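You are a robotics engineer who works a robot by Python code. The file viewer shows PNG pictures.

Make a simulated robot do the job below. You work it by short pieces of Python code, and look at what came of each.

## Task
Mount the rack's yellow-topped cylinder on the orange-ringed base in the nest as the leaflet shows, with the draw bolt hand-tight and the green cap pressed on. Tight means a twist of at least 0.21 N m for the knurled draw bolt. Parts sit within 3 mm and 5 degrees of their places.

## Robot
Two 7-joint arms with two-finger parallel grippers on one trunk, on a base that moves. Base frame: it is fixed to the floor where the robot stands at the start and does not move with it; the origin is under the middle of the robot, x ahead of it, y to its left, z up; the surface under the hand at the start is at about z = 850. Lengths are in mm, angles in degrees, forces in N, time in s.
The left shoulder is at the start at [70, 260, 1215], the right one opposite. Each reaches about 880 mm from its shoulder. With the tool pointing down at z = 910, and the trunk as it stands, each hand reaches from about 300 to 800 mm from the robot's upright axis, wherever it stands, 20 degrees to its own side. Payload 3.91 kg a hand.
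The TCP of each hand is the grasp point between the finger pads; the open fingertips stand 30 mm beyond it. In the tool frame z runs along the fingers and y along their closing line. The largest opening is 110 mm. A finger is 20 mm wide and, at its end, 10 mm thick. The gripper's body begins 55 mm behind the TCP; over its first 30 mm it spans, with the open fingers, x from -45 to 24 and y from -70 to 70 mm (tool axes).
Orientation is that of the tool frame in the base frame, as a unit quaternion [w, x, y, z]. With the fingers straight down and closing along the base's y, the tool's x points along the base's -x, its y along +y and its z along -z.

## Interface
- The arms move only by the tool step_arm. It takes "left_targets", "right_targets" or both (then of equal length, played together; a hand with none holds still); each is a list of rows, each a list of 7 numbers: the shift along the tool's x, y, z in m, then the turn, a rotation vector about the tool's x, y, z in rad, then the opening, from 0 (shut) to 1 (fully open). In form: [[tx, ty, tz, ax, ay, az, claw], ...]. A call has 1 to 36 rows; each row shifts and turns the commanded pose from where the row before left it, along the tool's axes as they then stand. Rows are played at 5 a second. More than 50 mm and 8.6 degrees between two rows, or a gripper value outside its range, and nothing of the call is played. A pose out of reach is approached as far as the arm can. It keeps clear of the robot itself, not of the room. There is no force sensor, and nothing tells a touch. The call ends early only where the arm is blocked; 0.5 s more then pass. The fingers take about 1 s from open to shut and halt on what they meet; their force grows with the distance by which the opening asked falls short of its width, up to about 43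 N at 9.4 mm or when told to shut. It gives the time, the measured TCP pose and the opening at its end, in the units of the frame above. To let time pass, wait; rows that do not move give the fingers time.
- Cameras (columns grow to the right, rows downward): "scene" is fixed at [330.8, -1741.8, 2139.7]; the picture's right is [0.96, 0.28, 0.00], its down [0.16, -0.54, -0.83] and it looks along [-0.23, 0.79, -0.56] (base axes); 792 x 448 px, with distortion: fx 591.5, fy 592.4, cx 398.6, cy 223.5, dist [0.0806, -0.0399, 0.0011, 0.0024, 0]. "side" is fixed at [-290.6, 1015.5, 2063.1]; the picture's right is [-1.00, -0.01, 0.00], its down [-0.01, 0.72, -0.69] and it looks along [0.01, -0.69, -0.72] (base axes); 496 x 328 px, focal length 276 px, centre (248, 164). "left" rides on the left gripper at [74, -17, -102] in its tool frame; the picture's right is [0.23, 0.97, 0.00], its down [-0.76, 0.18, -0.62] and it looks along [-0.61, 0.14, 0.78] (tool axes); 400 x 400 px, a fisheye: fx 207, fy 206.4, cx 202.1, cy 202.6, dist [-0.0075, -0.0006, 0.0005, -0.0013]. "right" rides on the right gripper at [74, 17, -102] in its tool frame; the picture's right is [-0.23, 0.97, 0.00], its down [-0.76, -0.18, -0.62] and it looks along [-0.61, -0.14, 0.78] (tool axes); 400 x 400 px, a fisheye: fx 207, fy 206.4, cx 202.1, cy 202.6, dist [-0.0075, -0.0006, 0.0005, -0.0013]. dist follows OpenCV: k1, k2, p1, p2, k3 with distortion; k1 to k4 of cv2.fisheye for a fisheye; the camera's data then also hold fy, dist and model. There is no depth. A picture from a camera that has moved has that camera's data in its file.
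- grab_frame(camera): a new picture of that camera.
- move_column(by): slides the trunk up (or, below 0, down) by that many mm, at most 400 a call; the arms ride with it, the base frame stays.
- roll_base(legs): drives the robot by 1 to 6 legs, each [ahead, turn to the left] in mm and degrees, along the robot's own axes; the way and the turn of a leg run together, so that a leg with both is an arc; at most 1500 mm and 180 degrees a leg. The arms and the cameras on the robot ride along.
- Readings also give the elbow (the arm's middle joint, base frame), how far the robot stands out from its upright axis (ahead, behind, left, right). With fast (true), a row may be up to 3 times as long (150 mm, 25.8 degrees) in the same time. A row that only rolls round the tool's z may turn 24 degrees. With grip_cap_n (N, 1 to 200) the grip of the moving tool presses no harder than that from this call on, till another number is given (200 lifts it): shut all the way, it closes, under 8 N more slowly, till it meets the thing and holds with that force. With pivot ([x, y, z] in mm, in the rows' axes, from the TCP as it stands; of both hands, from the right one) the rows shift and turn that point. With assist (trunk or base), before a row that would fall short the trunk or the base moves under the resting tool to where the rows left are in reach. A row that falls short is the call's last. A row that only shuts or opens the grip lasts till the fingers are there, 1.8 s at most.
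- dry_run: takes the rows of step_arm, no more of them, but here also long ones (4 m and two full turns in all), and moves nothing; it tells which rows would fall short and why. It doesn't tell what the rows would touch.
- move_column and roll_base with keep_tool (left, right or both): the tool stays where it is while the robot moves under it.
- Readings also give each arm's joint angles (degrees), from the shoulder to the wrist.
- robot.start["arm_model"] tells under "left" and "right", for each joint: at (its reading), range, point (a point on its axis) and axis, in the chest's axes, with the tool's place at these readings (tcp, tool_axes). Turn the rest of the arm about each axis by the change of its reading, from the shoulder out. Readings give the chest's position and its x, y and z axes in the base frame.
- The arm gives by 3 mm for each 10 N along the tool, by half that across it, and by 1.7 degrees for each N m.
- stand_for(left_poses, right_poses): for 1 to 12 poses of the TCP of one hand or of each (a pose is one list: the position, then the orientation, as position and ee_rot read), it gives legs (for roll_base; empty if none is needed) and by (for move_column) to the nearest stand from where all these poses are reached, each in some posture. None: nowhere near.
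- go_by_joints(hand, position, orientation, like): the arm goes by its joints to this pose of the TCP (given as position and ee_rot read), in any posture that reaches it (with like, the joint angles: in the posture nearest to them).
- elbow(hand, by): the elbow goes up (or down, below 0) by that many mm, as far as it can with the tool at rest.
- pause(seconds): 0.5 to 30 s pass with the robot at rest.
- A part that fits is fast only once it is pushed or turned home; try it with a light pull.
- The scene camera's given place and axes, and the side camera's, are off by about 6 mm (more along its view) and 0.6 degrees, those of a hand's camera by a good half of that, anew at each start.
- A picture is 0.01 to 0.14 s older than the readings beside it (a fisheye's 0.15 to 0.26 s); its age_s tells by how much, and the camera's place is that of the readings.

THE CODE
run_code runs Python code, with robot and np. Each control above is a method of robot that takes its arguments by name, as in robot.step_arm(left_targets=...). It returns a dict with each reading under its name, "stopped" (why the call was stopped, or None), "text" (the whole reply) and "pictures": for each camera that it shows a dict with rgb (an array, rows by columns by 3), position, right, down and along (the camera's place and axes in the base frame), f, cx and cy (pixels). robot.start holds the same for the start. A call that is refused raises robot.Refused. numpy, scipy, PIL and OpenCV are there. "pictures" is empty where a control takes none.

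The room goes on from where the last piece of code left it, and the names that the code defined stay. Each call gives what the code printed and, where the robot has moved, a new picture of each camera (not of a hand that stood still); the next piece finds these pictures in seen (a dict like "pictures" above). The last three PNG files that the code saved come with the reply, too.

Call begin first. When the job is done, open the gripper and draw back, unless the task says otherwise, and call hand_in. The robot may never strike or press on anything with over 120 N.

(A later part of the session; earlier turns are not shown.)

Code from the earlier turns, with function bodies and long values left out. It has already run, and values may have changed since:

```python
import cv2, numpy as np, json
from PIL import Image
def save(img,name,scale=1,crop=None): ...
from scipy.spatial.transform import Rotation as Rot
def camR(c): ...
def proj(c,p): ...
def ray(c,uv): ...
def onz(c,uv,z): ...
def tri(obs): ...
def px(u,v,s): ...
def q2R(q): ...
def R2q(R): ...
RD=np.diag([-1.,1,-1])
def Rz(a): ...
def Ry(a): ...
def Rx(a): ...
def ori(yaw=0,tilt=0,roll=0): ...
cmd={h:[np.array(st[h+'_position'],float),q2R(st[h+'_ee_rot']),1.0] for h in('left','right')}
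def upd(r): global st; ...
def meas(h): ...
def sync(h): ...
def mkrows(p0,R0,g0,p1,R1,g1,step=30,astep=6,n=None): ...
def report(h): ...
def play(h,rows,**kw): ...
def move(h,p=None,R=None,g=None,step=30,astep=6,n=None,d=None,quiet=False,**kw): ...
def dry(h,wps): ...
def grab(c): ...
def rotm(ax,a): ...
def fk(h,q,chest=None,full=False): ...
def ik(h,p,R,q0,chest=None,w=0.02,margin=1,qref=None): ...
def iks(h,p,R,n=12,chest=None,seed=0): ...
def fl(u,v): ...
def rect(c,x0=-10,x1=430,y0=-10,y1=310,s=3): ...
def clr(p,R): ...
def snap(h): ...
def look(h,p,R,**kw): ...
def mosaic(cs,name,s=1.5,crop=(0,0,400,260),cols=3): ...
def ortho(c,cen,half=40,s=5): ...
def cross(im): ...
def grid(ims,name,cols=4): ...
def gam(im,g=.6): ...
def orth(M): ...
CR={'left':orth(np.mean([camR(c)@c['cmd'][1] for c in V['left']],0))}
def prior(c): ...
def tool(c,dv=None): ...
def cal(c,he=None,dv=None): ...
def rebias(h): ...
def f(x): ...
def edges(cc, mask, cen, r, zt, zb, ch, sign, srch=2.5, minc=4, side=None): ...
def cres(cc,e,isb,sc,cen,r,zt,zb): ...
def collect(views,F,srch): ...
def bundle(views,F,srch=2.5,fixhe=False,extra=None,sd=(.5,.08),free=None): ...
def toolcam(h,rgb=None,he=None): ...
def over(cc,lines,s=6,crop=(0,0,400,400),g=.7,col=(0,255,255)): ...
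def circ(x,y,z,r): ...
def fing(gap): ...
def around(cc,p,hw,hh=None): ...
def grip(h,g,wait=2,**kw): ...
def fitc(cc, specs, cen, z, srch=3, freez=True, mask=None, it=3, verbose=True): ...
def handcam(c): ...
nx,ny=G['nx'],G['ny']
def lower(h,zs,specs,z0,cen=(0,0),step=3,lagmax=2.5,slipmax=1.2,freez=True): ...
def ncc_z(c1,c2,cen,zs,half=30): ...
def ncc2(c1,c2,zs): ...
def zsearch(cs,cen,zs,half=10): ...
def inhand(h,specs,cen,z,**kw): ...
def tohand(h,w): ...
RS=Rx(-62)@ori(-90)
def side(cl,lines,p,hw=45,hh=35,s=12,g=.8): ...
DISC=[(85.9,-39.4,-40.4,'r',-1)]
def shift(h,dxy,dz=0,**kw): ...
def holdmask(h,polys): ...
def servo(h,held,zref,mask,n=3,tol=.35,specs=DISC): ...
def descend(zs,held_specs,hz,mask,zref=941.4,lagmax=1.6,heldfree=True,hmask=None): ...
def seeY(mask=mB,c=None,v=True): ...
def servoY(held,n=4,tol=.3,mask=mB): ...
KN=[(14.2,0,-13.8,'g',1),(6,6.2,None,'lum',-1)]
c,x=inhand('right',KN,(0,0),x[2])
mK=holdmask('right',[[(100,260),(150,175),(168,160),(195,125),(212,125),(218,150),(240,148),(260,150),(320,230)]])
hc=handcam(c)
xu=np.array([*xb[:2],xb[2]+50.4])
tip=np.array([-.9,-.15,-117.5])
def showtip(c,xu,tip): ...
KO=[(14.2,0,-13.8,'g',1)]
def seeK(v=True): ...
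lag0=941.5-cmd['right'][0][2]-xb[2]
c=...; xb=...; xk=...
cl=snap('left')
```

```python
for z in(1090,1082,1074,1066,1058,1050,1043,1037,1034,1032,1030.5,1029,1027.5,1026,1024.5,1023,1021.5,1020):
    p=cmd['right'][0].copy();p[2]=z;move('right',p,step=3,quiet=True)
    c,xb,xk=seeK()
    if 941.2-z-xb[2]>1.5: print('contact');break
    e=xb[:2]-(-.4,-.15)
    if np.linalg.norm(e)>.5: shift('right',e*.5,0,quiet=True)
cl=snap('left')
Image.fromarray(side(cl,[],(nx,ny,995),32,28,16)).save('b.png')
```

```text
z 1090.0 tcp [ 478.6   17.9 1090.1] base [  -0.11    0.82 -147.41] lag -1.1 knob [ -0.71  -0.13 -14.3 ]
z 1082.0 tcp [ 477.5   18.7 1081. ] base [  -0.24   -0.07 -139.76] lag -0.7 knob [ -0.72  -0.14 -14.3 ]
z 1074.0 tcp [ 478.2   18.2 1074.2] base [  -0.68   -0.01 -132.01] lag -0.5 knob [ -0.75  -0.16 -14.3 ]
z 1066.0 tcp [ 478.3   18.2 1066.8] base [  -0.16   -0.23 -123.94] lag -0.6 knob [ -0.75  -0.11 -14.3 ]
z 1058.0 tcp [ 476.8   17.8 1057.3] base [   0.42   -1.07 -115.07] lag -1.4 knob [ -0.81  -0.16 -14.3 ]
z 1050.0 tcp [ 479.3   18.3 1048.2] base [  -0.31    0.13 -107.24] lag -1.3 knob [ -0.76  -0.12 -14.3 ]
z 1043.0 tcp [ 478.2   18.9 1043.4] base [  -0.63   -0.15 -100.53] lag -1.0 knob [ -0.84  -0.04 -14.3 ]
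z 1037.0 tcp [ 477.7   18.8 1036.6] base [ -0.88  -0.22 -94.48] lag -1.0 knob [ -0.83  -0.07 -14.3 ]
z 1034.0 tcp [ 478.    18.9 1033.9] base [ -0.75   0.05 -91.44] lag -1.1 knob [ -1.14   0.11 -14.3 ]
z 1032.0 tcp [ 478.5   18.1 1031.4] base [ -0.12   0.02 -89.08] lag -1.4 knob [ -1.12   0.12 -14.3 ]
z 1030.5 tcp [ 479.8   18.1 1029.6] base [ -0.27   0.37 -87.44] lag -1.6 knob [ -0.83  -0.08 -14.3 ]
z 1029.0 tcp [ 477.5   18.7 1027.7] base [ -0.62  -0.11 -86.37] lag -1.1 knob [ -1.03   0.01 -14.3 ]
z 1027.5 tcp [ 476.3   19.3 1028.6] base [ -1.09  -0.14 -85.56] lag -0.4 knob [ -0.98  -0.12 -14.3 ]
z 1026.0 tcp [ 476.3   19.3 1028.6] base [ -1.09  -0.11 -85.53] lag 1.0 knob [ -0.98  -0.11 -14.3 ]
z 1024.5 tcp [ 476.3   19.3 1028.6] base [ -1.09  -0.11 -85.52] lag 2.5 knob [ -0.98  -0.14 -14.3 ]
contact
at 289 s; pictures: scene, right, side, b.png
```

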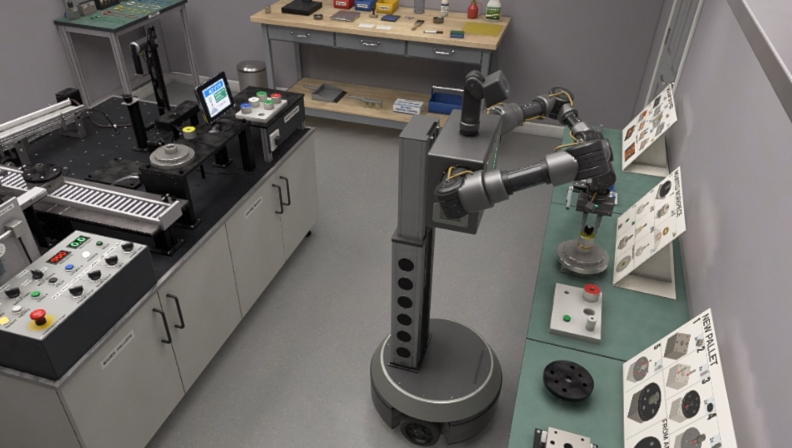

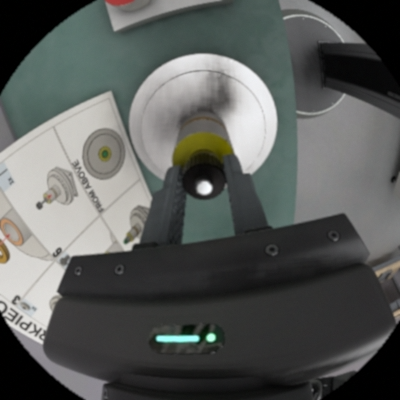

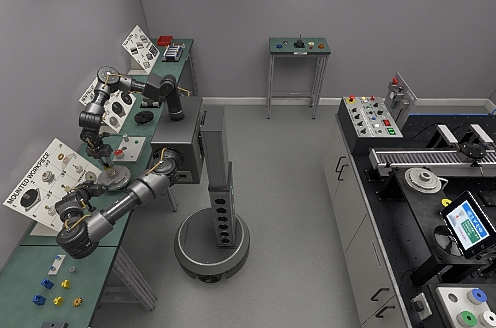

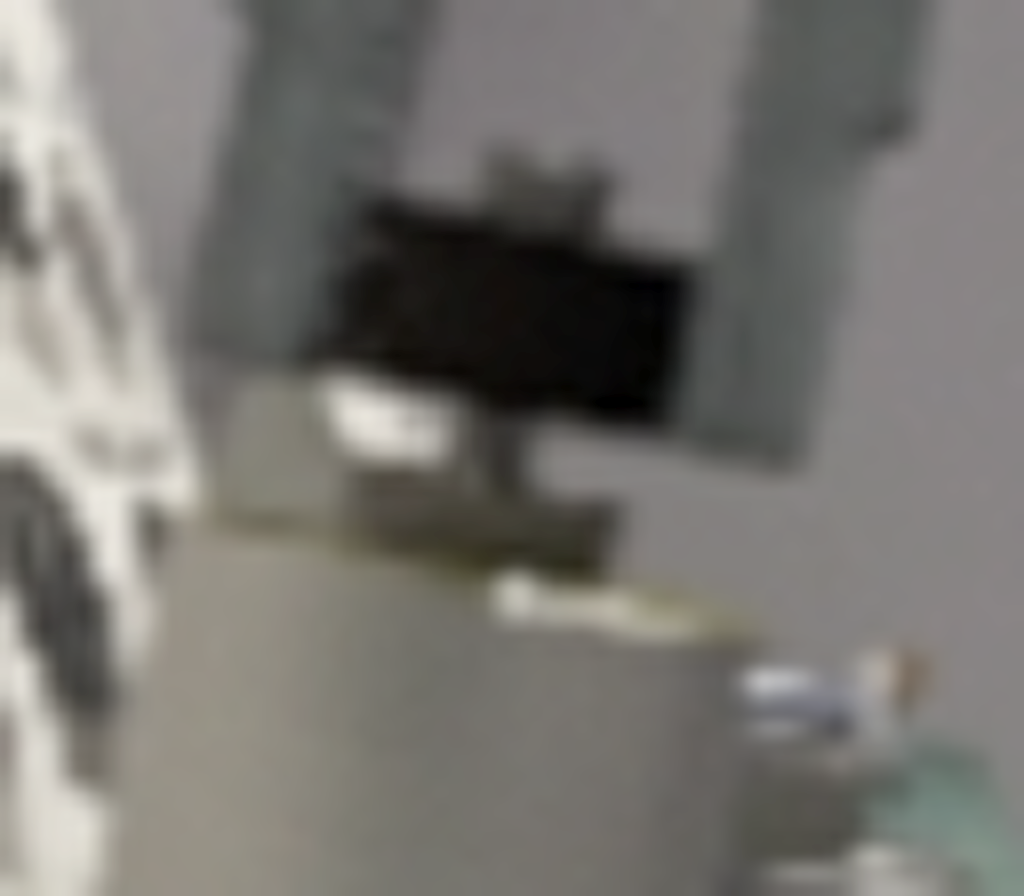

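```python
yaw=90.
def handoff(yw,off): return (ori(yw)@RD@np.array([off[0],off[1],0.]))
off=np.array([-.9,-.12]);AX=cmd['right'][0]+handoff(90,off);print(AX)
def turn(y1,z1=None,off=None,astep=8,g=None,**kw):
    global yaw
    off=np.zeros(2) if off is None else off
    p0,R0,g0=cmd['right'];g=g0 if g is None else g;z0=p0[2];z1=z0 if z1 is None else z1
    n=max(1,int(np.ceil(abs(y1-yaw)/astep)));rows=[];p,R=p0,R0
    for i in range(1,n+1):
        yw=yaw+(y1-yaw)*i/n;pn=np.array([AX[0],AX[1],z0+(z1-z0)*i/n])-handoff(yw,off);Rn=ori(yw)
        rows+=mkrows(p,R,g,pn,Rn,g,n=1);p,R=pn,Rn
    r=play('right',rows,**kw);cmd['right']=[p,R,g];yaw=y1
    if r['stopped']: report('right');raise RuntimeError('stopped')
def state(tag=''):
    c,xb,xk=seeK(False);Rt=orth(camR(c)).T@CR['right']
    e1=np.degrees(Rot.from_matrix(Rt@cmd['right'][1].T).as_rotvec());e2=np.degrees(Rot.from_matrix(c['R']@cmd['right'][1].T).as_rotvec())
    print(tag,'yaw %.0f zc %.1f'%(yaw,cmd['right'][0][2]),'tcp',c['tcp'],'base',xb,'lag %.1f'%(940.5-cmd['right'][0][2]-xb[2]),'knob',xk[:2],'yawerr %.2f %.2f'%(e1[2],e2[2]),'gap',c['gap'],'q7',c['q'][6]);return c,xb,xk
turn(90,1024.3,off);state()
turn(55,1024.1,off);state()
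turn(20,1023.9,off);c,xb,xk=state()
cl=snap('left')
Image.fromarray(side(cl,[],(nx,ny,995),32,28,16)).save('b.png')
```

```text
[ 479.15   16.24 1024.5 ]
 yaw 90 zc 1024.3 tcp [ 476.3   19.3 1028.6] base [ -1.11  -0.12 -85.57] lag 1.8 knob [-0.95 -0.12] yawerr 0.02 0.16 gap 29.1 q7 99.3
 yaw 55 zc 1024.1 tcp [ 476.4   19.2 1028.5] base [ -1.22  -0.45 -85.82] lag 2.2 knob [-1.02 -0.09] yawerr 0.08 0.03 gap 29.1 q7 132.5
 yaw 20 zc 1023.9 tcp [ 476.4   19.1 1028.3] base [ -1.01  -0.99 -85.65] lag 2.3 knob [-1.   -0.05] yawerr 0.11 0.28 gap 29.1 q7 166.4
at 294 s; pictures: scene, right, side, b.png
```

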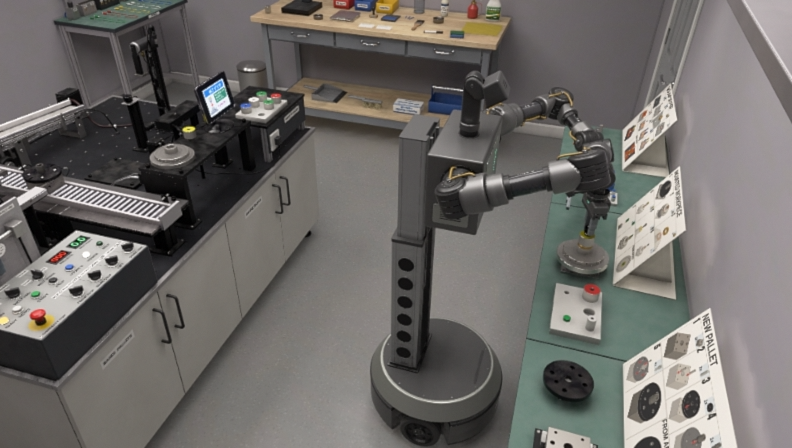

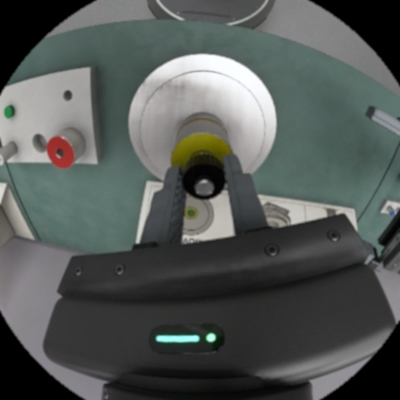

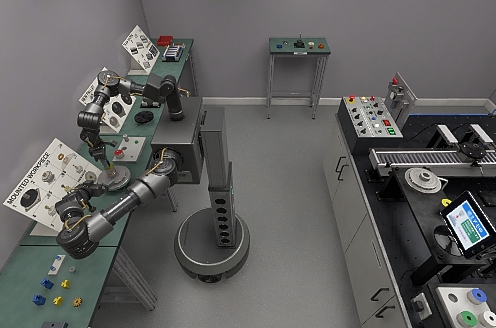

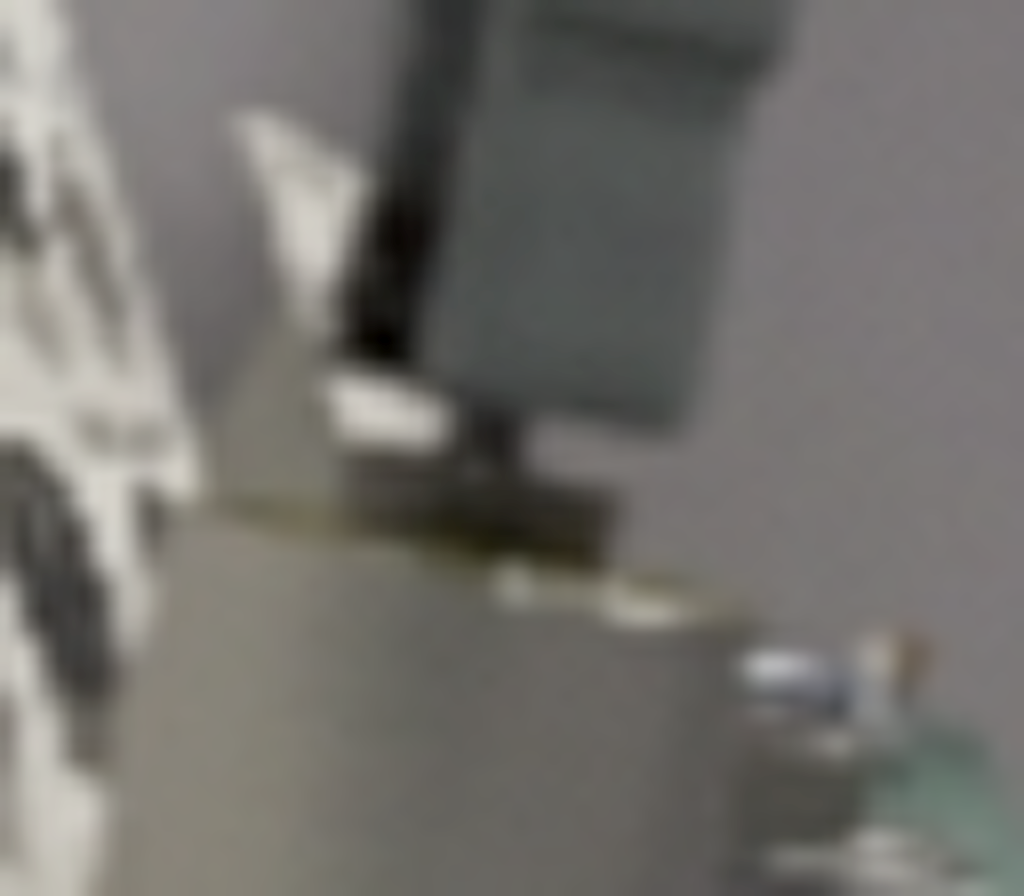

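```python
def rollback(y1):
    global yaw
    n=int(np.ceil(abs(y1-yaw)/20));a=-np.radians(y1-yaw)/n
    r=play('right',[[0,0,0,0,0,float(a),float(cmd['right'][2])]]*n);cmd['right'][1]=ori(y1);yaw=y1
    if r['stopped']: report('right');raise RuntimeError('stopped')
def knob(v=True):
    c=snap('right');hc=handcam(c);z=cmd['right'][0][2]
    xb=fitc(hc,DISC,(0,0),941-z,mask=mK,srch=4,verbose=False)
    xk=fitc(hc,KN,(-.3,-.15),-14.3,verbose=False,srch=3)
    if v: print('   open: yaw',yaw,'zc %.1f'%z,'tcp',c['tcp'],'base',xb,'knob',xk,'knob over hub %.2f'%(xk[2]-xb[2]),'q7',c['q'][6])
    return c,xb,xk
def regrip(zn,y0=345,force=20):
    global AX,off
    turn(yaw,zn,off);play('right',[[0,0,0,0,0,0,42/110]]*2);cmd['right'][2]=42/110
    rollback(y0)
    for i in range(3):
        c,xb,xk=knob();e=xk[:2]-(-.2,-.15)
        if np.linalg.norm(e)<.45: break
        shift('right',e*.7,0,quiet=True)
    play('right',[[0,0,0,0,0,0,0.]]*2,grip_cap_n=force);cmd['right'][2]=0.
    off=np.zeros(2);AX=cmd['right'][0].copy();print('   AX',AX)
    return state('grip')
regrip(1026.5)
z=1026.5-2
for y in(280,215,150,85,22):
    z-=1.25*65/360;turn(y,z,off);c,xb,xk=state()
```

```text
open: yaw 345 zc 1026.5 tcp [ 479.    17.6 1026. ] base [ -1.53  -0.16 -84.75] knob [ -1.69   1.11 -14.24] knob over hub 70.52 q7 -146.8
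   open: yaw 345 zc 1026.5 tcp [ 479.    18.  1027.1] base [ -1.27  -1.35 -84.58] knob [ -1.46   0.04 -13.86] knob over hub 70.72 q7 -146.7
   open: yaw 345 zc 1026.5 tcp [ 478.9   18.7 1027.4] base [  0.09  -1.85 -85.37] knob [ -0.16  -0.55 -14.66] knob over hub 70.71 q7 -146.6
   AX [ 478.36   18.13 1026.5 ]
grip yaw 345 zc 1026.5 tcp [ 478.6   18.3 1027.1] base [  0.47  -1.08 -85.2 ] lag -0.8 knob [-0.02 -0.11] yawerr -0.05 -0.06 gap 29.0 q7 -146.5
 yaw 280 zc 1024.3 tcp [ 479.    18.8 1026.9] base [  1.09  -0.77 -84.59] lag 0.8 knob [ 0.12 -0.1 ] yawerr -0.15 -0.18 gap 29.0 q7 -86.8
 yaw 215 zc 1024.0 tcp [ 478.8   19.8 1026.6] base [  1.54  -0.03 -84.44] lag 0.9 knob [ 0.27 -0.11] yawerr 0.01 -0.09 gap 29.0 q7 -25.7
 yaw 150 zc 1023.8 tcp [ 478.5   19.1 1025.9] base [  1.12   0.55 -84.13] lag 0.8 knob [ 0.08 -0.08] yawerr -0.08 -0.02 gap 29.0 q7 37.1
 yaw 85 zc 1023.6 tcp [ 478.    18.9 1025.6] base [  0.14   0.48 -84.12] lag 1.0 knob [ 0.1  -0.13] yawerr -0.05 -0.03 gap 29.0 q7 102.9
 yaw 22 zc 1023.4 tcp [ 477.7   18.9 1025.9] base [  0.1   -0.34 -84.31] lag 1.4 knob [-0.1  -0.11] yawerr -0.01 0.01 gap 29.0 q7 165.1
at 317 s; pictures: scene, side
```

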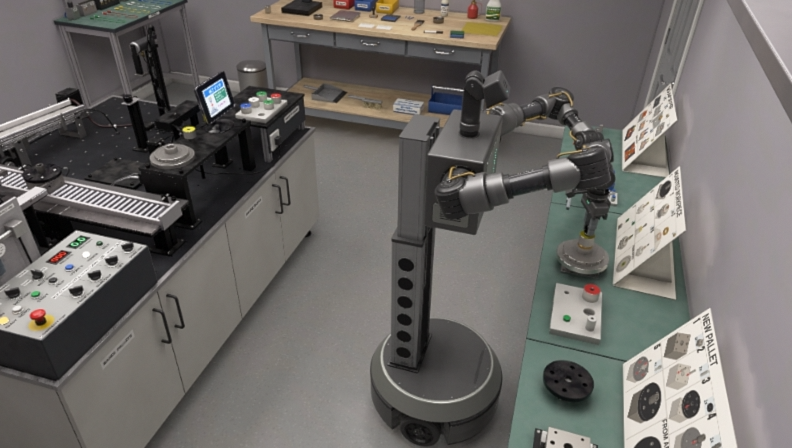

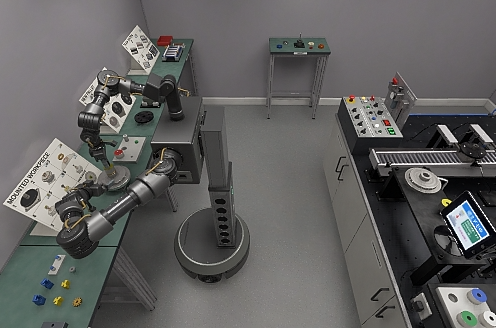

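```python
zn=1026.5-1.12
def stroke(ys,press=1.5,force=20):
    global zn
    regrip(zn,345,force);y0=345
    for y in ys:
        zn-=1.25*(y0-y)/360;y0=y;turn(y,zn-press,off);c,xb,xk=state()
    return c
for k in range(3): c=stroke((240,130,22))
cl=snap('left')
Image.fromarray(side(cl,[],(nx,ny,995),32,28,16)).save('b.png')
```

```text
open: yaw 345 zc 1025.4 tcp [ 476.2   17.7 1027.2] base [  0.42  -1.05 -84.54] knob [ -0.29   0.18 -14.54] knob over hub 70.00 q7 -147.8
   AX [ 478.36   18.13 1025.38]
grip yaw 345 zc 1025.4 tcp [ 477.5   19.5 1026.9] base [  0.62  -1.05 -84.92] lag 0.0 knob [-0.74 -0.05] yawerr 0.16 0.30 gap 29.0 q7 -147.8
 yaw 240 zc 1023.5 tcp [ 478.5   19.8 1026.3] base [  1.47  -0.24 -84.24] lag 1.2 knob [-0.48 -0.2 ] yawerr 0.20 0.16 gap 29.0 q7 -50.5
 yaw 130 zc 1023.1 tcp [ 478.6   18.  1025.2] base [  0.75   0.93 -84.01] lag 1.4 knob [-0.55 -0.01] yawerr -0.27 -0.16 gap 29.0 q7 58.0
 yaw 22 zc 1022.8 tcp [ 477.8   18.5 1025.9] base [  0.13  -0.31 -84.12] lag 1.9 knob [-0.77 -0.03] yawerr -0.17 -0.10 gap 29.0 q7 165.1
   open: yaw 345 zc 1024.3 tcp [ 477.9   19.  1027.1] base [  0.24  -1.1  -84.88] knob [ -0.35   0.1  -15.97] knob over hub 68.91 q7 -147.2
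   AX [ 478.36   18.13 1024.26]
grip yaw 345 zc 1024.3 tcp [ 477.9   19.1 1026.8] base [  0.45  -0.99 -84.62] lag 0.9 knob [-1.14  0.1 ] yawerr 0.06 0.30 gap 28.9 q7 -147.2
 yaw 240 zc 1022.4 tcp [ 478.9   19.  1026.9] base [  1.28  -0.17 -83.94] lag 2.0 knob [-1.07  0.01] yawerr 0.05 0.16 gap 28.9 q7 -49.7
 yaw 130 zc 1022.0 tcp [ 478.3   18.2 1025.1] base [  0.62   0.9  -83.71] lag 2.2 knob [-1.17  0.12] yawerr 0.09 0.20 gap 28.9 q7 57.4
 yaw 22 zc 1021.6 tcp [ 477.4   19.4 1024.5] base [ -0.01  -0.22 -83.81] lag 2.7 knob [-1.25  0.18] yawerr 0.14 0.26 gap 28.9 q7 165.0
   open: yaw 345 zc 1023.1 tcp [ 478.3   19.2 1026.8] base [  0.26  -0.86 -84.56] knob [ -0.45   0.43 -16.57] knob over hub 67.99 q7 -148.1
   open: yaw 345 zc 1023.1 tcp [ 475.9   18.8 1028.7] base [  0.31  -1.32 -85.54] knob [ -0.71   0.02 -17.28] knob over hub 68.26 q7 -148.1
   open: yaw 345 zc 1023.1 tcp [ 476.6   18.  1027.2] base [  1.19  -0.98 -85.44] knob [  0.28   0.35 -17.16] knob over hub 68.27 q7 -147.9
   AX [ 478.4    19.04 1023.14]
grip yaw 345 zc 1023.1 tcp [ 477.2   18.  1027.6] base [  0.69  -1.08 -85.17] lag 2.5 knob [-1.98  0.23] yawerr 0.15 0.18 gap 29.1 q7 -148.0
 yaw 240 zc 1021.3 tcp [ 478.3   19.5 1027.3] base [  1.14  -0.33 -84.38] lag 3.6 knob [-1.91  0.12] yawerr 0.15 0.26 gap 29.1 q7 -50.8
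 yaw 130 zc 1020.9 tcp [ 478.3   18.7 1025.3] base [  1.01   0.75 -84.01] lag 3.6 knob [-2.24  0.45] yawerr -0.46 -0.31 gap 29.1 q7 58.4
 yaw 22 zc 1020.5 tcp [ 477.3   18.9 1025.3] base [  0.33  -0.29 -84.16] lag 4.1 knob [-2.21  0.3 ] yawerr 0.10 0.15 gap 29.1 q7 164.6
at 376 s; pictures: scene, side, b.png
```

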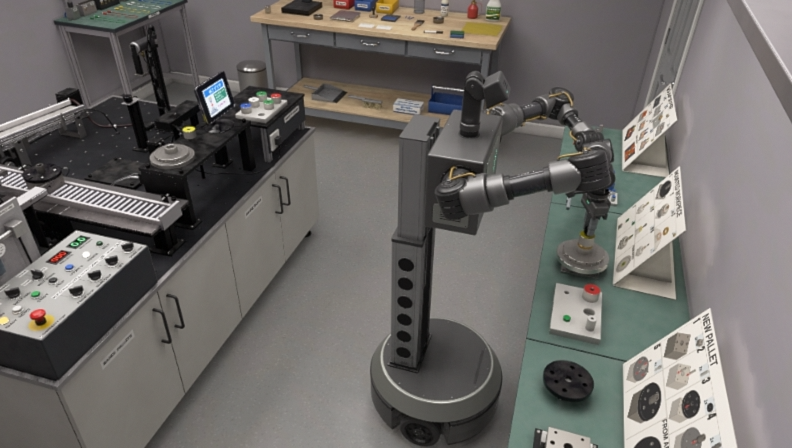

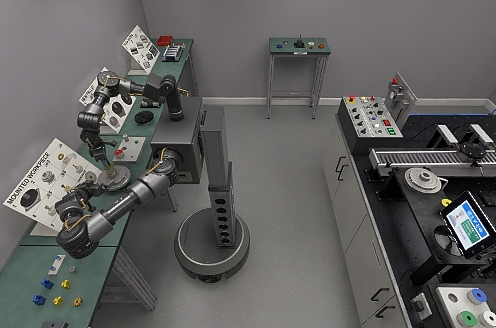

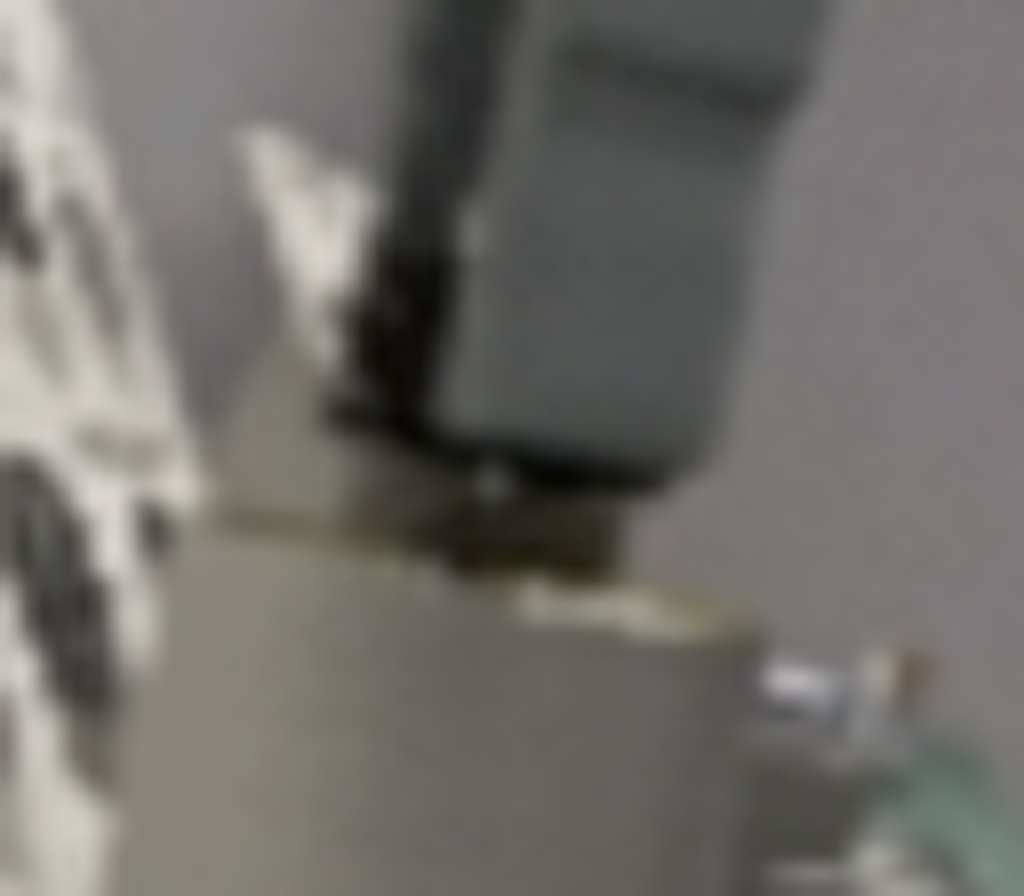

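```python
def gorows(h,wps,g):
    p,R,_=cmd[h];p=p.copy();R=R.copy();rows=[]
    for pn,Rn in wps:
        t=np.round(R.T@(pn-p)/1000,4);a=np.round(Rot.from_matrix(R.T@Rn).as_rotvec(),4)
        rows.append([*t.tolist(),*a.tolist(),float(g)]);p=p+R@t*1000;R=R@Rot.from_rotvec(a).as_matrix()
    return rows,p,R
def move(h,p=None,R=None,g=None,step=30,astep=6,n=None,d=None,quiet=False,**kw):
    p0,R0,g0=cmd[h]
    p1=p0.copy() if p is None else np.array(p,float)
    if d is not None: p1=p1+np.array(d,float)
    R1=R0 if R is None else R; g1=g0 if g is None else g
    rv=Rot.from_matrix(R0.T@R1).as_rotvec()
    if n is None: n=max(1,int(np.ceil(np.linalg.norm(p1-p0)/step-1e-6)),int(np.ceil(np.degrees(np.linalg.norm(rv))/astep-1e-6)))
    rows,pe,Re=gorows(h,[(p0+(p1-p0)*i/n,R0@Rot.from_rotvec(rv*i/n).as_matrix()) for i in range(1,n+1)],g1)
    r=play(h,rows,**kw);cmd[h]=[pe,Re,g1]
    if not quiet or r['stopped']: report(h)
    if r['stopped']: raise RuntimeError('stopped')
    return r
def turn(y1,z1=None,off=None,astep=8,g=None,**kw):
    global yaw
    off=np.zeros(2) if off is None else off
    p0,R0,g0=cmd['right'];g=g0 if g is None else g;z0=p0[2];z1=z0 if z1 is None else z1
    n=max(1,int(np.ceil(abs(y1-yaw)/astep)));w=[]
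    for i in range(1,n+1):
        yw=yaw+(y1-yaw)*i/n;w.append((np.array([AX[0],AX[1],z0+(z1-z0)*i/n])-handoff(yw,off),ori(yw)))
    rows,p,R=gorows('right',w,g)
    r=play('right',rows,**kw);cmd['right']=[p,R,g];yaw=y1
    if r['stopped']: report('right');raise RuntimeError('stopped')
cmd['right'][0][2]=1025.1
def regrip(y0=345,force=20):
    global AX,off,zn
    move('right',d=(0,0,.6),quiet=True);play('right',[[0,0,0,0,0,0,42/110]]*2);cmd['right'][2]=42/110
    rollback(y0)
    for i in range(4):
        c,xb,xk=knob();e=xk[:2]-(-.2,-.15);ez=xk[2]+14.0
        if np.linalg.norm(e)<.45 and abs(ez)<.8: break
        if i<3: shift('right',e*.7,ez*.8,quiet=True)
    play('right',[[0,0,0,0,0,0,0.]]*2,grip_cap_n=force);cmd['right'][2]=0.
    off=np.zeros(2);AX=cmd['right'][0].copy();zn=AX[2];print('   AX',AX)
    return state('grip')
HIST=[]
def stroke(ys,press=1.,force=20,y0=345):
    global zn
    c,_,_=regrip(y0,force);cs=[c]
    for y in ys:
        zn-=1.25*(y0-y)/360;y0=y;turn(y,zn-press,off);c,xb,xk=state();cs.append(c)
    HIST.append(cs);return cs
cs=stroke((280,215,150,85,22))
def unwrap(c,zt=-14.0,cen=(-.2,-.15)):
    hc=handcam(c);a=np.radians(np.arange(-75,75,.25)+167);zz=np.arange(zt+1,zt-15,-.2)
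    A,Z=np.meshgrid(a,zz);uv=proj(hc,np.c_[cen[0]+14.3*np.cos(A.ravel()),cen[1]+14.3*np.sin(A.ravel()),Z.ravel()]).reshape(*A.shape,2).astype(np.float32)
    return cv2.remap(c['rgb'],uv[...,0],uv[...,1],cv2.INTER_CUBIC)
Image.fromarray(np.clip(np.vstack([unwrap(c) for c in cs]).astype(float)*3.5,0,255).astype(np.uint8)).resize((1200,960)).save('a.png')
cl=snap('left')
Image.fromarray(side(cl,[],(nx,ny,995),32,28,16)).save('b.png')
```

```text
open: yaw 345 zc 1025.7 tcp [ 476.7   20.5 1026.5] base [  1.02  -1.93 -84.54] knob [  0.41  -0.64 -17.74] knob over hub 66.80 q7 -147.3
   open: yaw 345 zc 1022.7 tcp [ 477.1   19.2 1023.7] base [  0.7   -1.42 -81.36] knob [ -0.15   0.05 -14.21] knob over hub 67.14 q7 -147.4
   AX [ 478.71   18.64 1022.7 ]
grip yaw 345 zc 1022.7 tcp [ 477.    19.2 1022.1] base [  1.41  -1.07 -80.9 ] lag -1.3 knob [ 0.38 -0.11] yawerr 0.15 0.07 gap 29.1 q7 -147.4
 yaw 280 zc 1021.5 tcp [ 477.1   19.8 1022.5] base [  1.98  -0.71 -80.4 ] lag -0.6 knob [0.58 0.07] yawerr 0.25 0.30 gap 29.1 q7 -87.7
 yaw 215 zc 1021.2 tcp [ 477.2   20.  1023.8] base [  1.14  -0.12 -80.31] lag -0.4 knob [-0.61  0.16] yawerr 0.36 0.53 gap 29.1 q7 -26.6
 yaw 150 zc 1021.0 tcp [ 477.9   18.9 1022.5] base [ -1.39   0.31 -79.93] lag -0.6 knob [-1.95  0.14] yawerr 0.35 0.34 gap 29.1 q7 37.2
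 yaw 85 zc 1020.8 tcp [ 477.    18.8 1021.8] base [ -1.99   0.36 -79.96] lag -0.3 knob [-1.54 -0.11] yawerr 0.54 0.54 gap 28.9 q7 102.1
 yaw 22 zc 1020.6 tcp [ 476.6   19.2 1021.4] base [ -0.28  -0.44 -79.47] lag -0.6 knob [-0.36 -0.08] yawerr 0.52 0.48 gap 28.9 q7 164.4
at 398 s; pictures: scene, right, side, a.png, b.png
```

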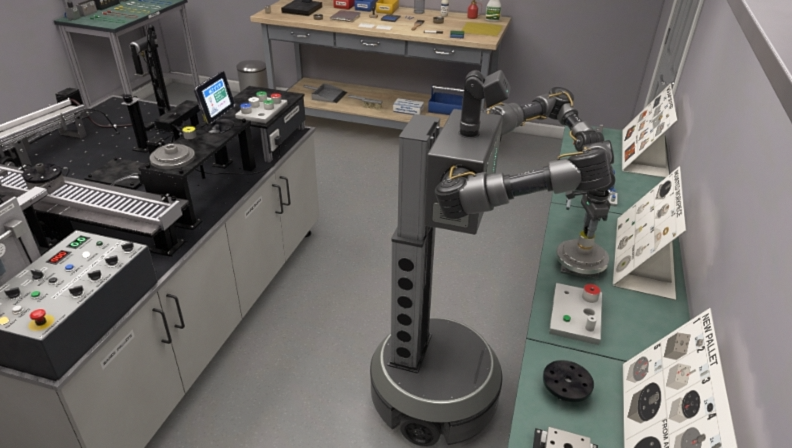

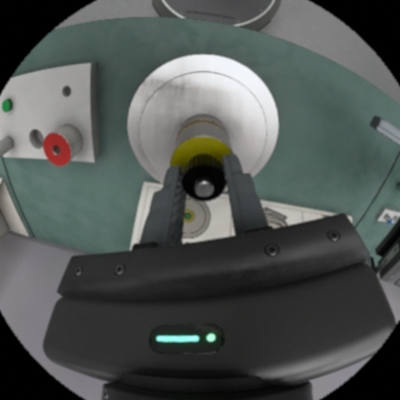

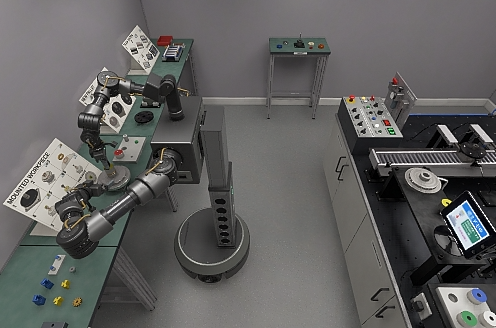

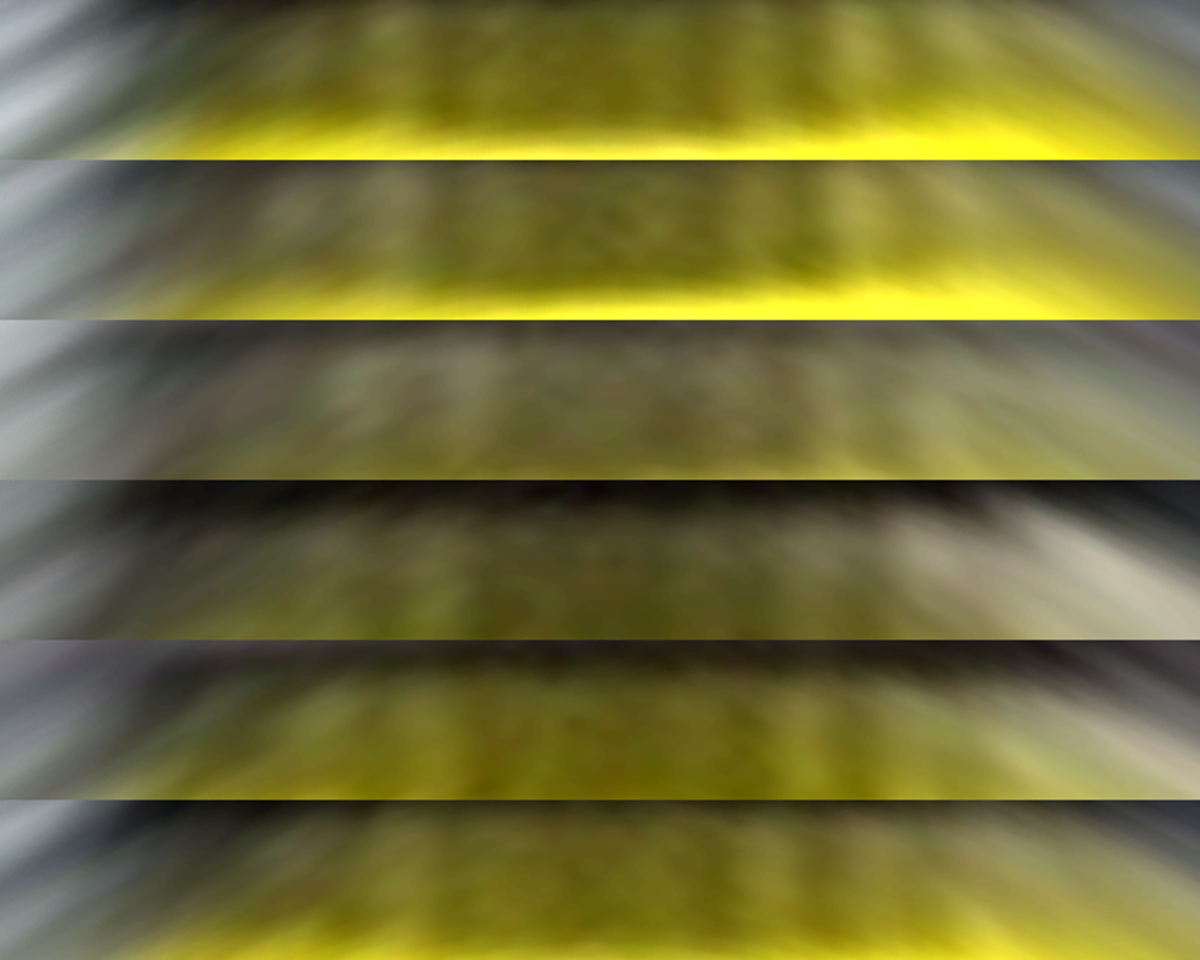

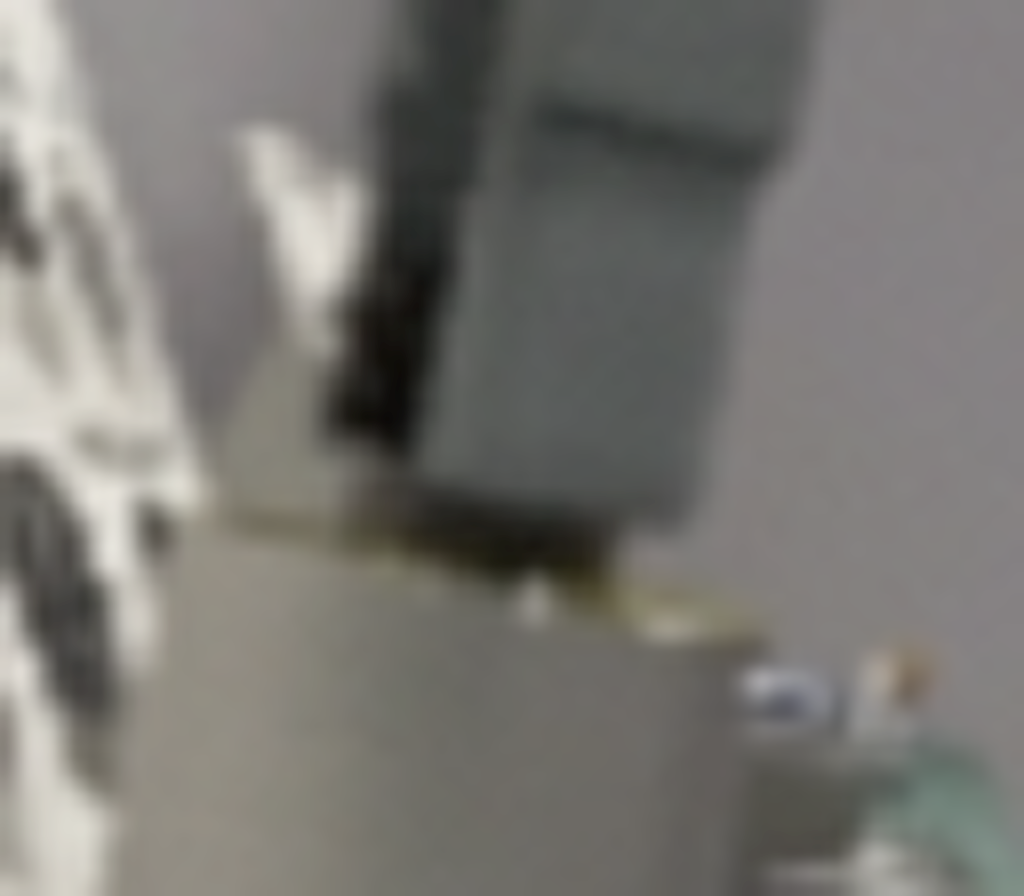

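```python
move('right',d=(0,0,.6),quiet=True);play('right',[[0,0,0,0,0,0,46/110]]*2);cmd['right'][2]=46/110
state('open');knob()
rollback(90);state('open');knob()
cl=snap('left');a=side(cl,[],(nx,ny,995),32,28,12)
rollback(345);state('open');knob()
Image.fromarray(a).save('b.png')
```

```text
open yaw 22 zc 1021.2 tcp [ 476.4   20.7 1022.2] base [  0.34  -1.78 -80.26] lag -0.4 knob [-0.16 -1.34] yawerr 0.37 0.37 gap 46.1 q7 164.7
   open: yaw 22 zc 1021.2 tcp [ 476.4   20.7 1022.2] base [  0.36  -1.68 -80.23] knob [ -0.69  -1.14 -13.21] knob over hub 67.02 q7 164.7
open yaw 90 zc 1021.2 tcp [ 477.4   19.4 1022.1] base [ -0.94  -0.34 -79.88] lag -0.8 knob [-1.06 -0.36] yawerr 0.15 0.16 gap 46.1 q7 100.0
   open: yaw 90 zc 1021.2 tcp [ 477.5   19.4 1022. ] base [ -0.86  -0.29 -79.91] knob [ -1.93  -0.18 -12.84] knob over hub 67.07 q7 100.1
open yaw 345 zc 1021.2 tcp [ 476.8   20.2 1021.2] base [  1.38  -1.86 -79.57] lag -1.1 knob [ 0.86 -1.32] yawerr 0.14 0.18 gap 46.1 q7 -148.5
   open: yaw 345 zc 1021.2 tcp [ 476.8   20.2 1021.1] base [  1.38  -1.89 -79.44] knob [ -0.09  -1.13 -12.61] knob over hub 66.82 q7 -148.4
at 407 s; pictures: scene, right, side, b.png
```

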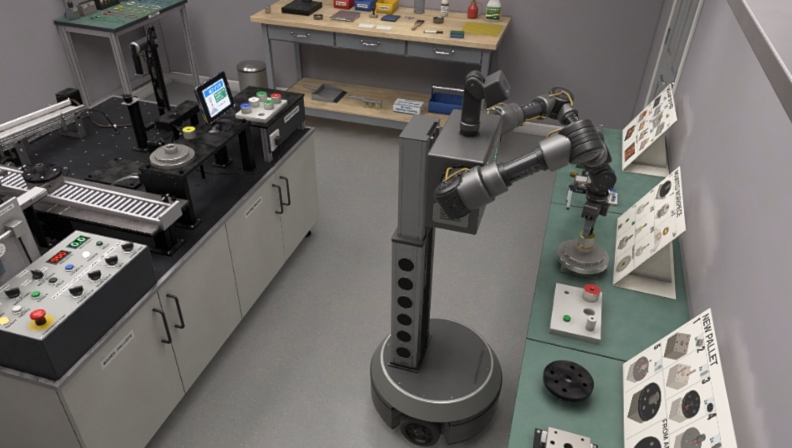

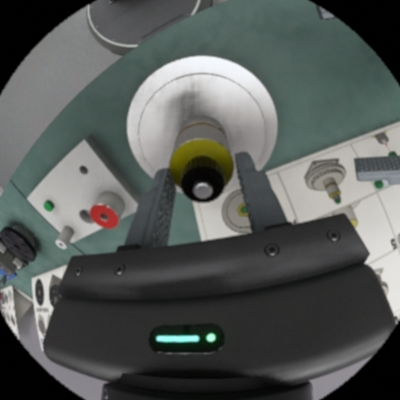

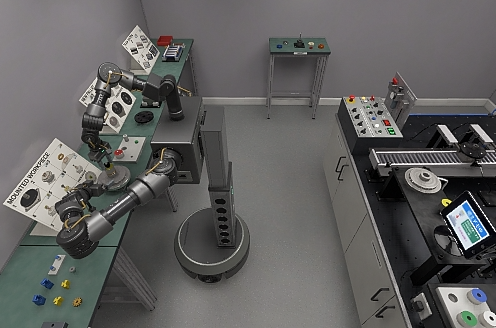

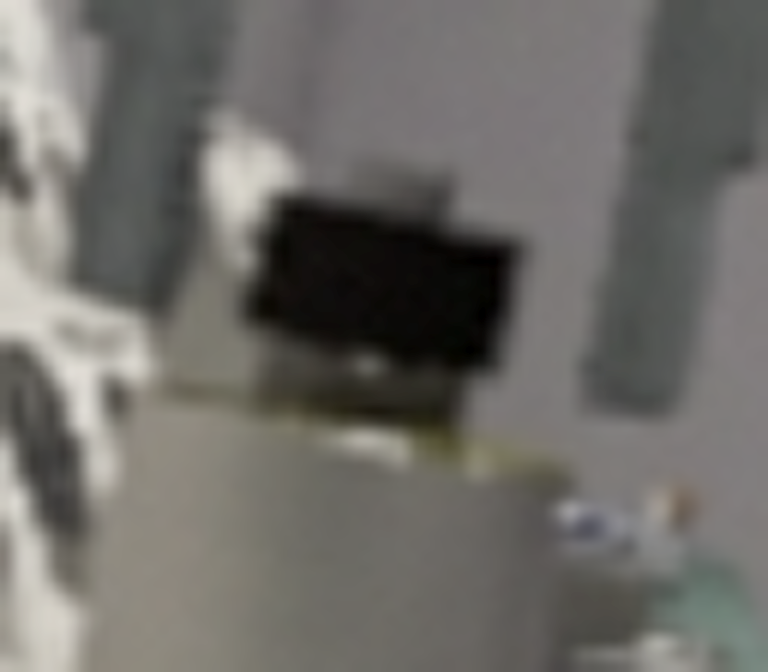

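```python
rollback(90)
PK=cmd['right'][0].copy();print(PK)
move('right',d=(0,0,70),step=20)
move('right',(470,-170,1100))
sync('left');cmd['left'][1]=RS
dry('left',[((470,100,1011),RS),((470,55,1011),RS)])
move('left',(470,100,1011),step=20)
cl=snap('left')
move('left',(470,55,1011),step=10)
cl2=snap('left')
Image.fromarray(side(cl2,[],(nx,ny,985),50,50,11,g=.6)).save('b.png')
```

```text
[ 478.71   18.64 1021.2 ]
right t 411.9 pos [ 477.7   18.5 1091.9] err [-1.01 -0.14  0.7 ] rot err [-0.08 -0.24  0.32] gap 46.1 J [120.5, -3.0, -105.7, 92.6, -71.2, 29.4, 96.1] stop None
right t 414.2 pos [ 468.2 -170.5 1102.1] err [-1.81 -0.54  2.1 ] rot err [-0.08 -0.24  0.32] gap 46.1 J [127.0, 23.6, -113.5, 114.8, -69.0, 27.1, 89.0] stop None
every row is in reach
left t 415.5 pos [ 470.    99.7 1011.1] err [-0.   -0.32  0.04] rot err [-0.09  0.17 -0.19] gap 109.8 J [89.3, 49.2, -106.1, 116.7, -17.7, 16.8, 71.5] stop None
left t 417.4 pos [ 470.7   54.1 1009.4] err [ 0.7  -0.88 -1.6 ] rot err [-0.05  0.21 -0.13] gap 109.8 J [87.8, 42.9, -104.2, 116.1, -17.4, 11.6, 74.3] stop None
at 418 s; pictures: scene, right, left, side, b.png
```

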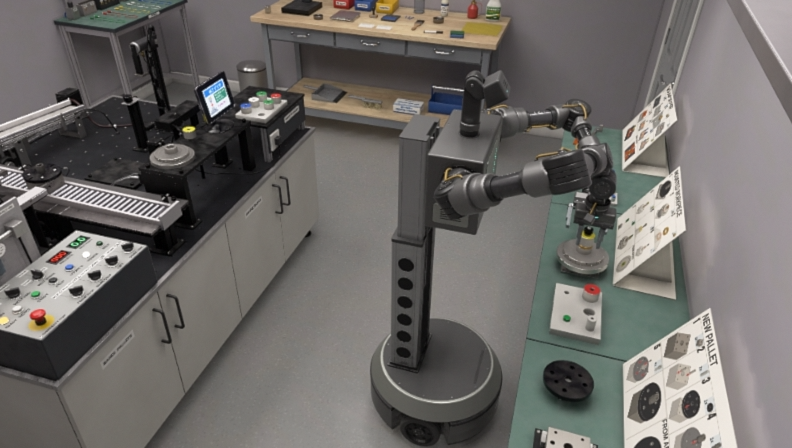

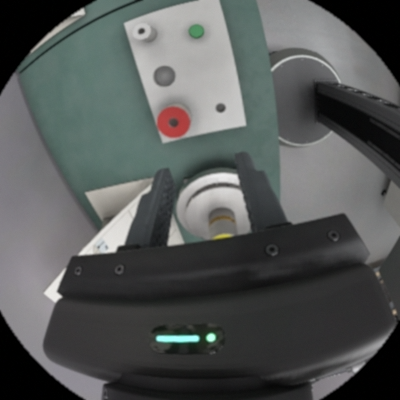

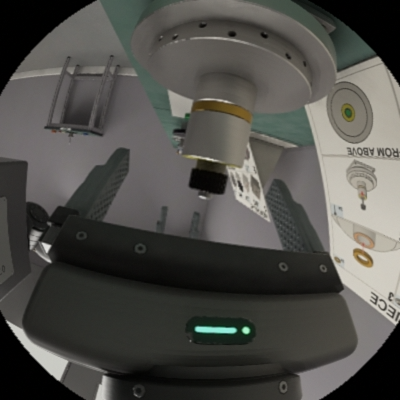

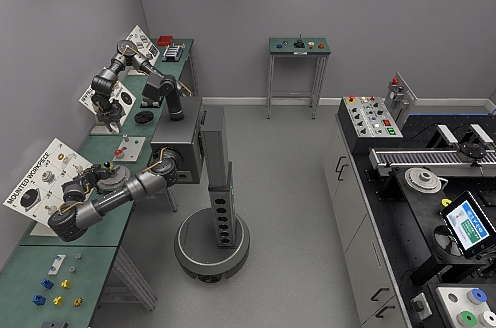

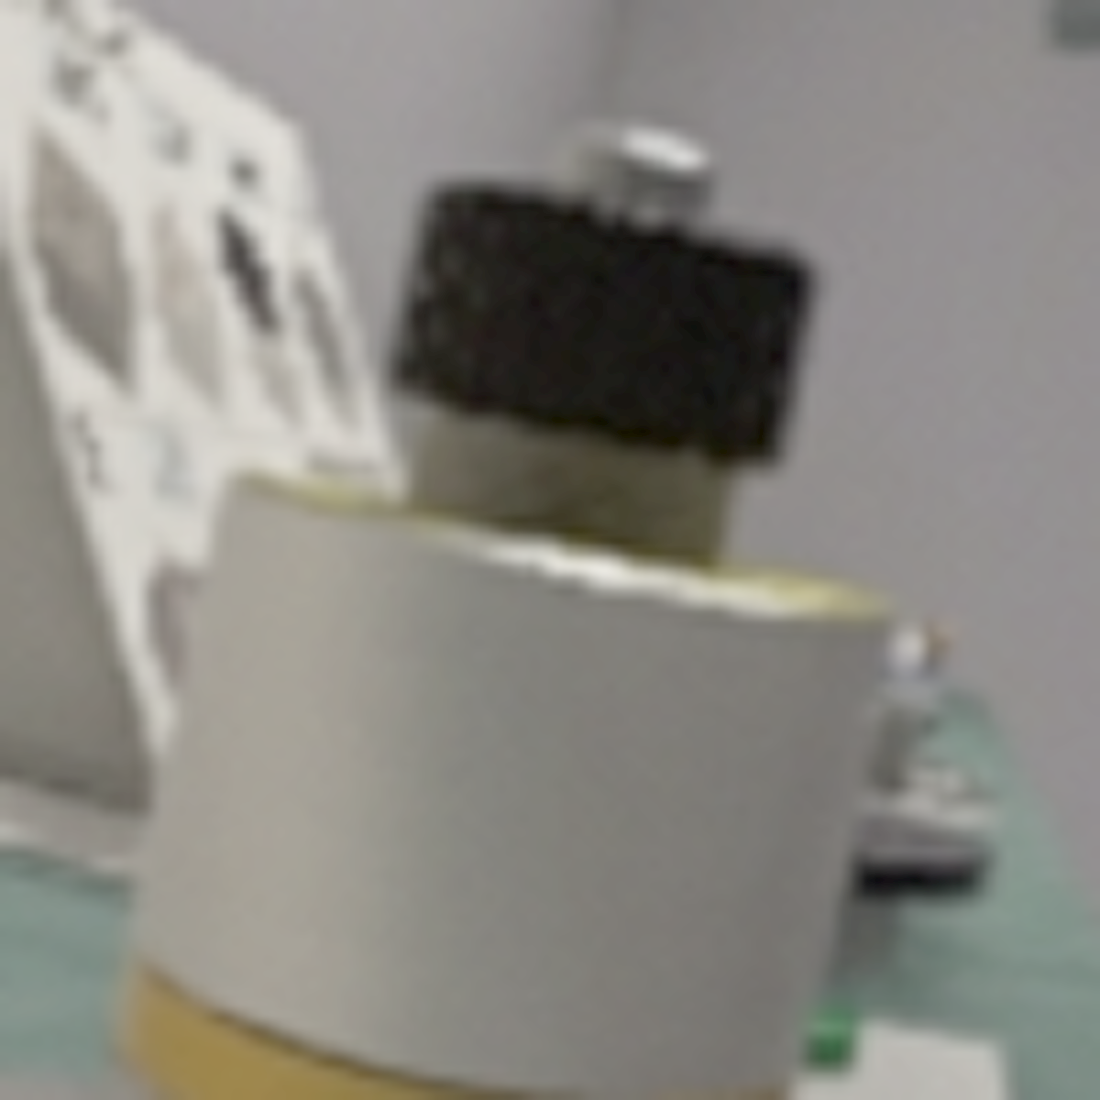

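```python
move('left',(465,165,1015),step=15)
move('right',(PK[0],PK[1],1090),ori(90));yaw=90
rollback(130)
move('right',(PK[0],PK[1],1030),step=15);move('right',(PK[0],PK[1],1021),step=4)
for i in range(4):
    c,xb,xk=knob();e=xk[:2]-(-.6,-.15)
    if np.linalg.norm(e)<.4: break
    if i<3: shift('right',e*.7,0,quiet=True)
AX=cmd['right'][0].copy();off=np.zeros(2)
play('right',[[0,0,0,0,0,0,0.]]*2,grip_cap_n=200);cmd['right'][2]=0.
c0,_,_=state('grip')
def ortho_h(c,z):
    g=np.arange(-260,260,1.);X,Y=np.meshgrid(g,g);hc=handcam(c)
    uv=proj(hc,np.c_[X.ravel(),Y.ravel(),0*X.ravel()+z]).reshape(*X.shape,2).astype(np.float32)
    m=cv2.remap(mK,uv[...,0],uv[...,1],cv2.INTER_NEAREST);m[np.hypot(X,Y)<125]=0;m=cv2.erode(m,np.ones((15,15),np.uint8))
    im=cv2.remap(c['rgb'],uv[...,0],uv[...,1],cv2.INTER_CUBIC).astype(np.float32).mean(2)
    return im-cv2.GaussianBlur(im,(0,0),6),m
def dyaw(ca,cb,guess=0):
    a,m=ortho_h(ca,-150);b,_=ortho_h(cb,-150)
    W=cv2.getRotationMatrix2D((260,260),guess,1).astype(np.float32)
    _,W=cv2.findTransformECC(a,b,W,cv2.MOTION_EUCLIDEAN,(3,60,1e-6),m,3)
    return -np.degrees(np.arctan2(W[1,0],W[0,0]))
def fine(n,da):
    global yaw
    tot=0;cp=snap('right');act=0
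    for i in range(n):
        rows=[[0,0,0,0,0,float(np.round(np.radians(da),4)),float(cmd['right'][2])]];play('right',rows)
        d=np.degrees(rows[0][5]);yaw-=d;cmd['right'][1]=ori(yaw);tot+=d
        c=snap('right');act+=-dyaw(cp,c);cp=c
        e2=np.degrees(Rot.from_matrix(c['R']@cmd['right'][1].T).as_rotvec())[2]
        print('asked %.2f seen %.2f lag %.2f  reading lag %.2f q7 %.1f'%(tot,act,tot-act,e2,c['q'][6]))
fine(10,.3)
```

```text
left t 420.0 pos [ 465.   164.3 1013.1] err [ 0.   -0.67 -1.91] rot err [-0.05  0.12 -0.26] gap 109.8 J [91.4, 57.9, -107.8, 116.4, -19.7, 24.9, 67.2] stop None
right t 422.0 pos [ 479.3   21.7 1093.4] err [0.59 3.06 3.4 ] rot err [-0.24 -0.24  0.24] gap 46.1 J [122.9, -4.0, -109.2, 92.4, -67.1, 31.7, 97.0] stop None
right t 424.3 pos [ 477.7   18.4 1030.2] err [-1.01 -0.24  0.2 ] rot err [ 0.1  -0.05  0.31] gap 46.1 J [119.9, -5.5, -117.3, 95.8, -56.9, 26.5, 61.6] stop None
right t 425.1 pos [ 477.9   18.6 1021.1] err [-0.81 -0.04  0.1 ] rot err [ 0.1  -0.05  0.31] gap 46.1 J [119.0, -5.7, -117.6, 95.9, -56.7, 25.5, 61.8] stop None
   open: yaw 130 zc 1021.0 tcp [ 477.9   18.6 1021.1] base [ -0.14   0.88 -79.72] knob [ -1.87   0.33 -12.17] knob over hub 67.55 q7 61.8
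   open: yaw 130 zc 1021.0 tcp [ 477.3   19.8 1021.4] base [ -0.65   0.59 -79.46] knob [ -1.69  -0.07 -12.87] knob over hub 66.59 q7 61.9
   open: yaw 130 zc 1021.0 tcp [ 478.1   16.9 1021.6] base [  1.08   0.35 -79.08] knob [ -0.06  -0.29 -12.48] knob over hub 66.61 q7 61.7
   open: yaw 130 zc 1021.0 tcp [ 476.6   20.  1021.7] base [ -0.32   0.08 -80.03] knob [ -1.58  -0.58 -13.19] knob over hub 66.84 q7 61.9
grip yaw 130 zc 1021.0 tcp [ 478.1   18.4 1022.4] base [  0.44   0.84 -79.99] lag -0.5 knob [-0.18 -0.11] yawerr 0.30 0.46 gap 28.8 q7 61.8
asked 0.30 seen 0.02 lag 0.28  reading lag 0.76 q7 61.9
asked 0.60 seen 0.25 lag 0.35  reading lag 0.54 q7 62.2
asked 0.89 seen 0.39 lag 0.51  reading lag 0.74 q7 62.3
asked 1.19 seen 0.67 lag 0.52  reading lag 0.78 q7 62.4
asked 1.49 seen 0.99 lag 0.50  reading lag 0.82 q7 62.8
asked 1.79 seen 1.33 lag 0.45  reading lag 0.71 q7 63.2
asked 2.09 seen 1.95 lag 0.13  reading lag 0.54 q7 63.6
asked 2.38 seen 2.20 lag 0.19  reading lag 0.54 q7 63.7
asked 2.68 seen 2.50 lag 0.18  reading lag 0.63 q7 64.1
asked 2.98 seen 2.64 lag 0.34  reading lag 0.92 q7 64.1
at 440 s; pictures: scene, right, left, side
```

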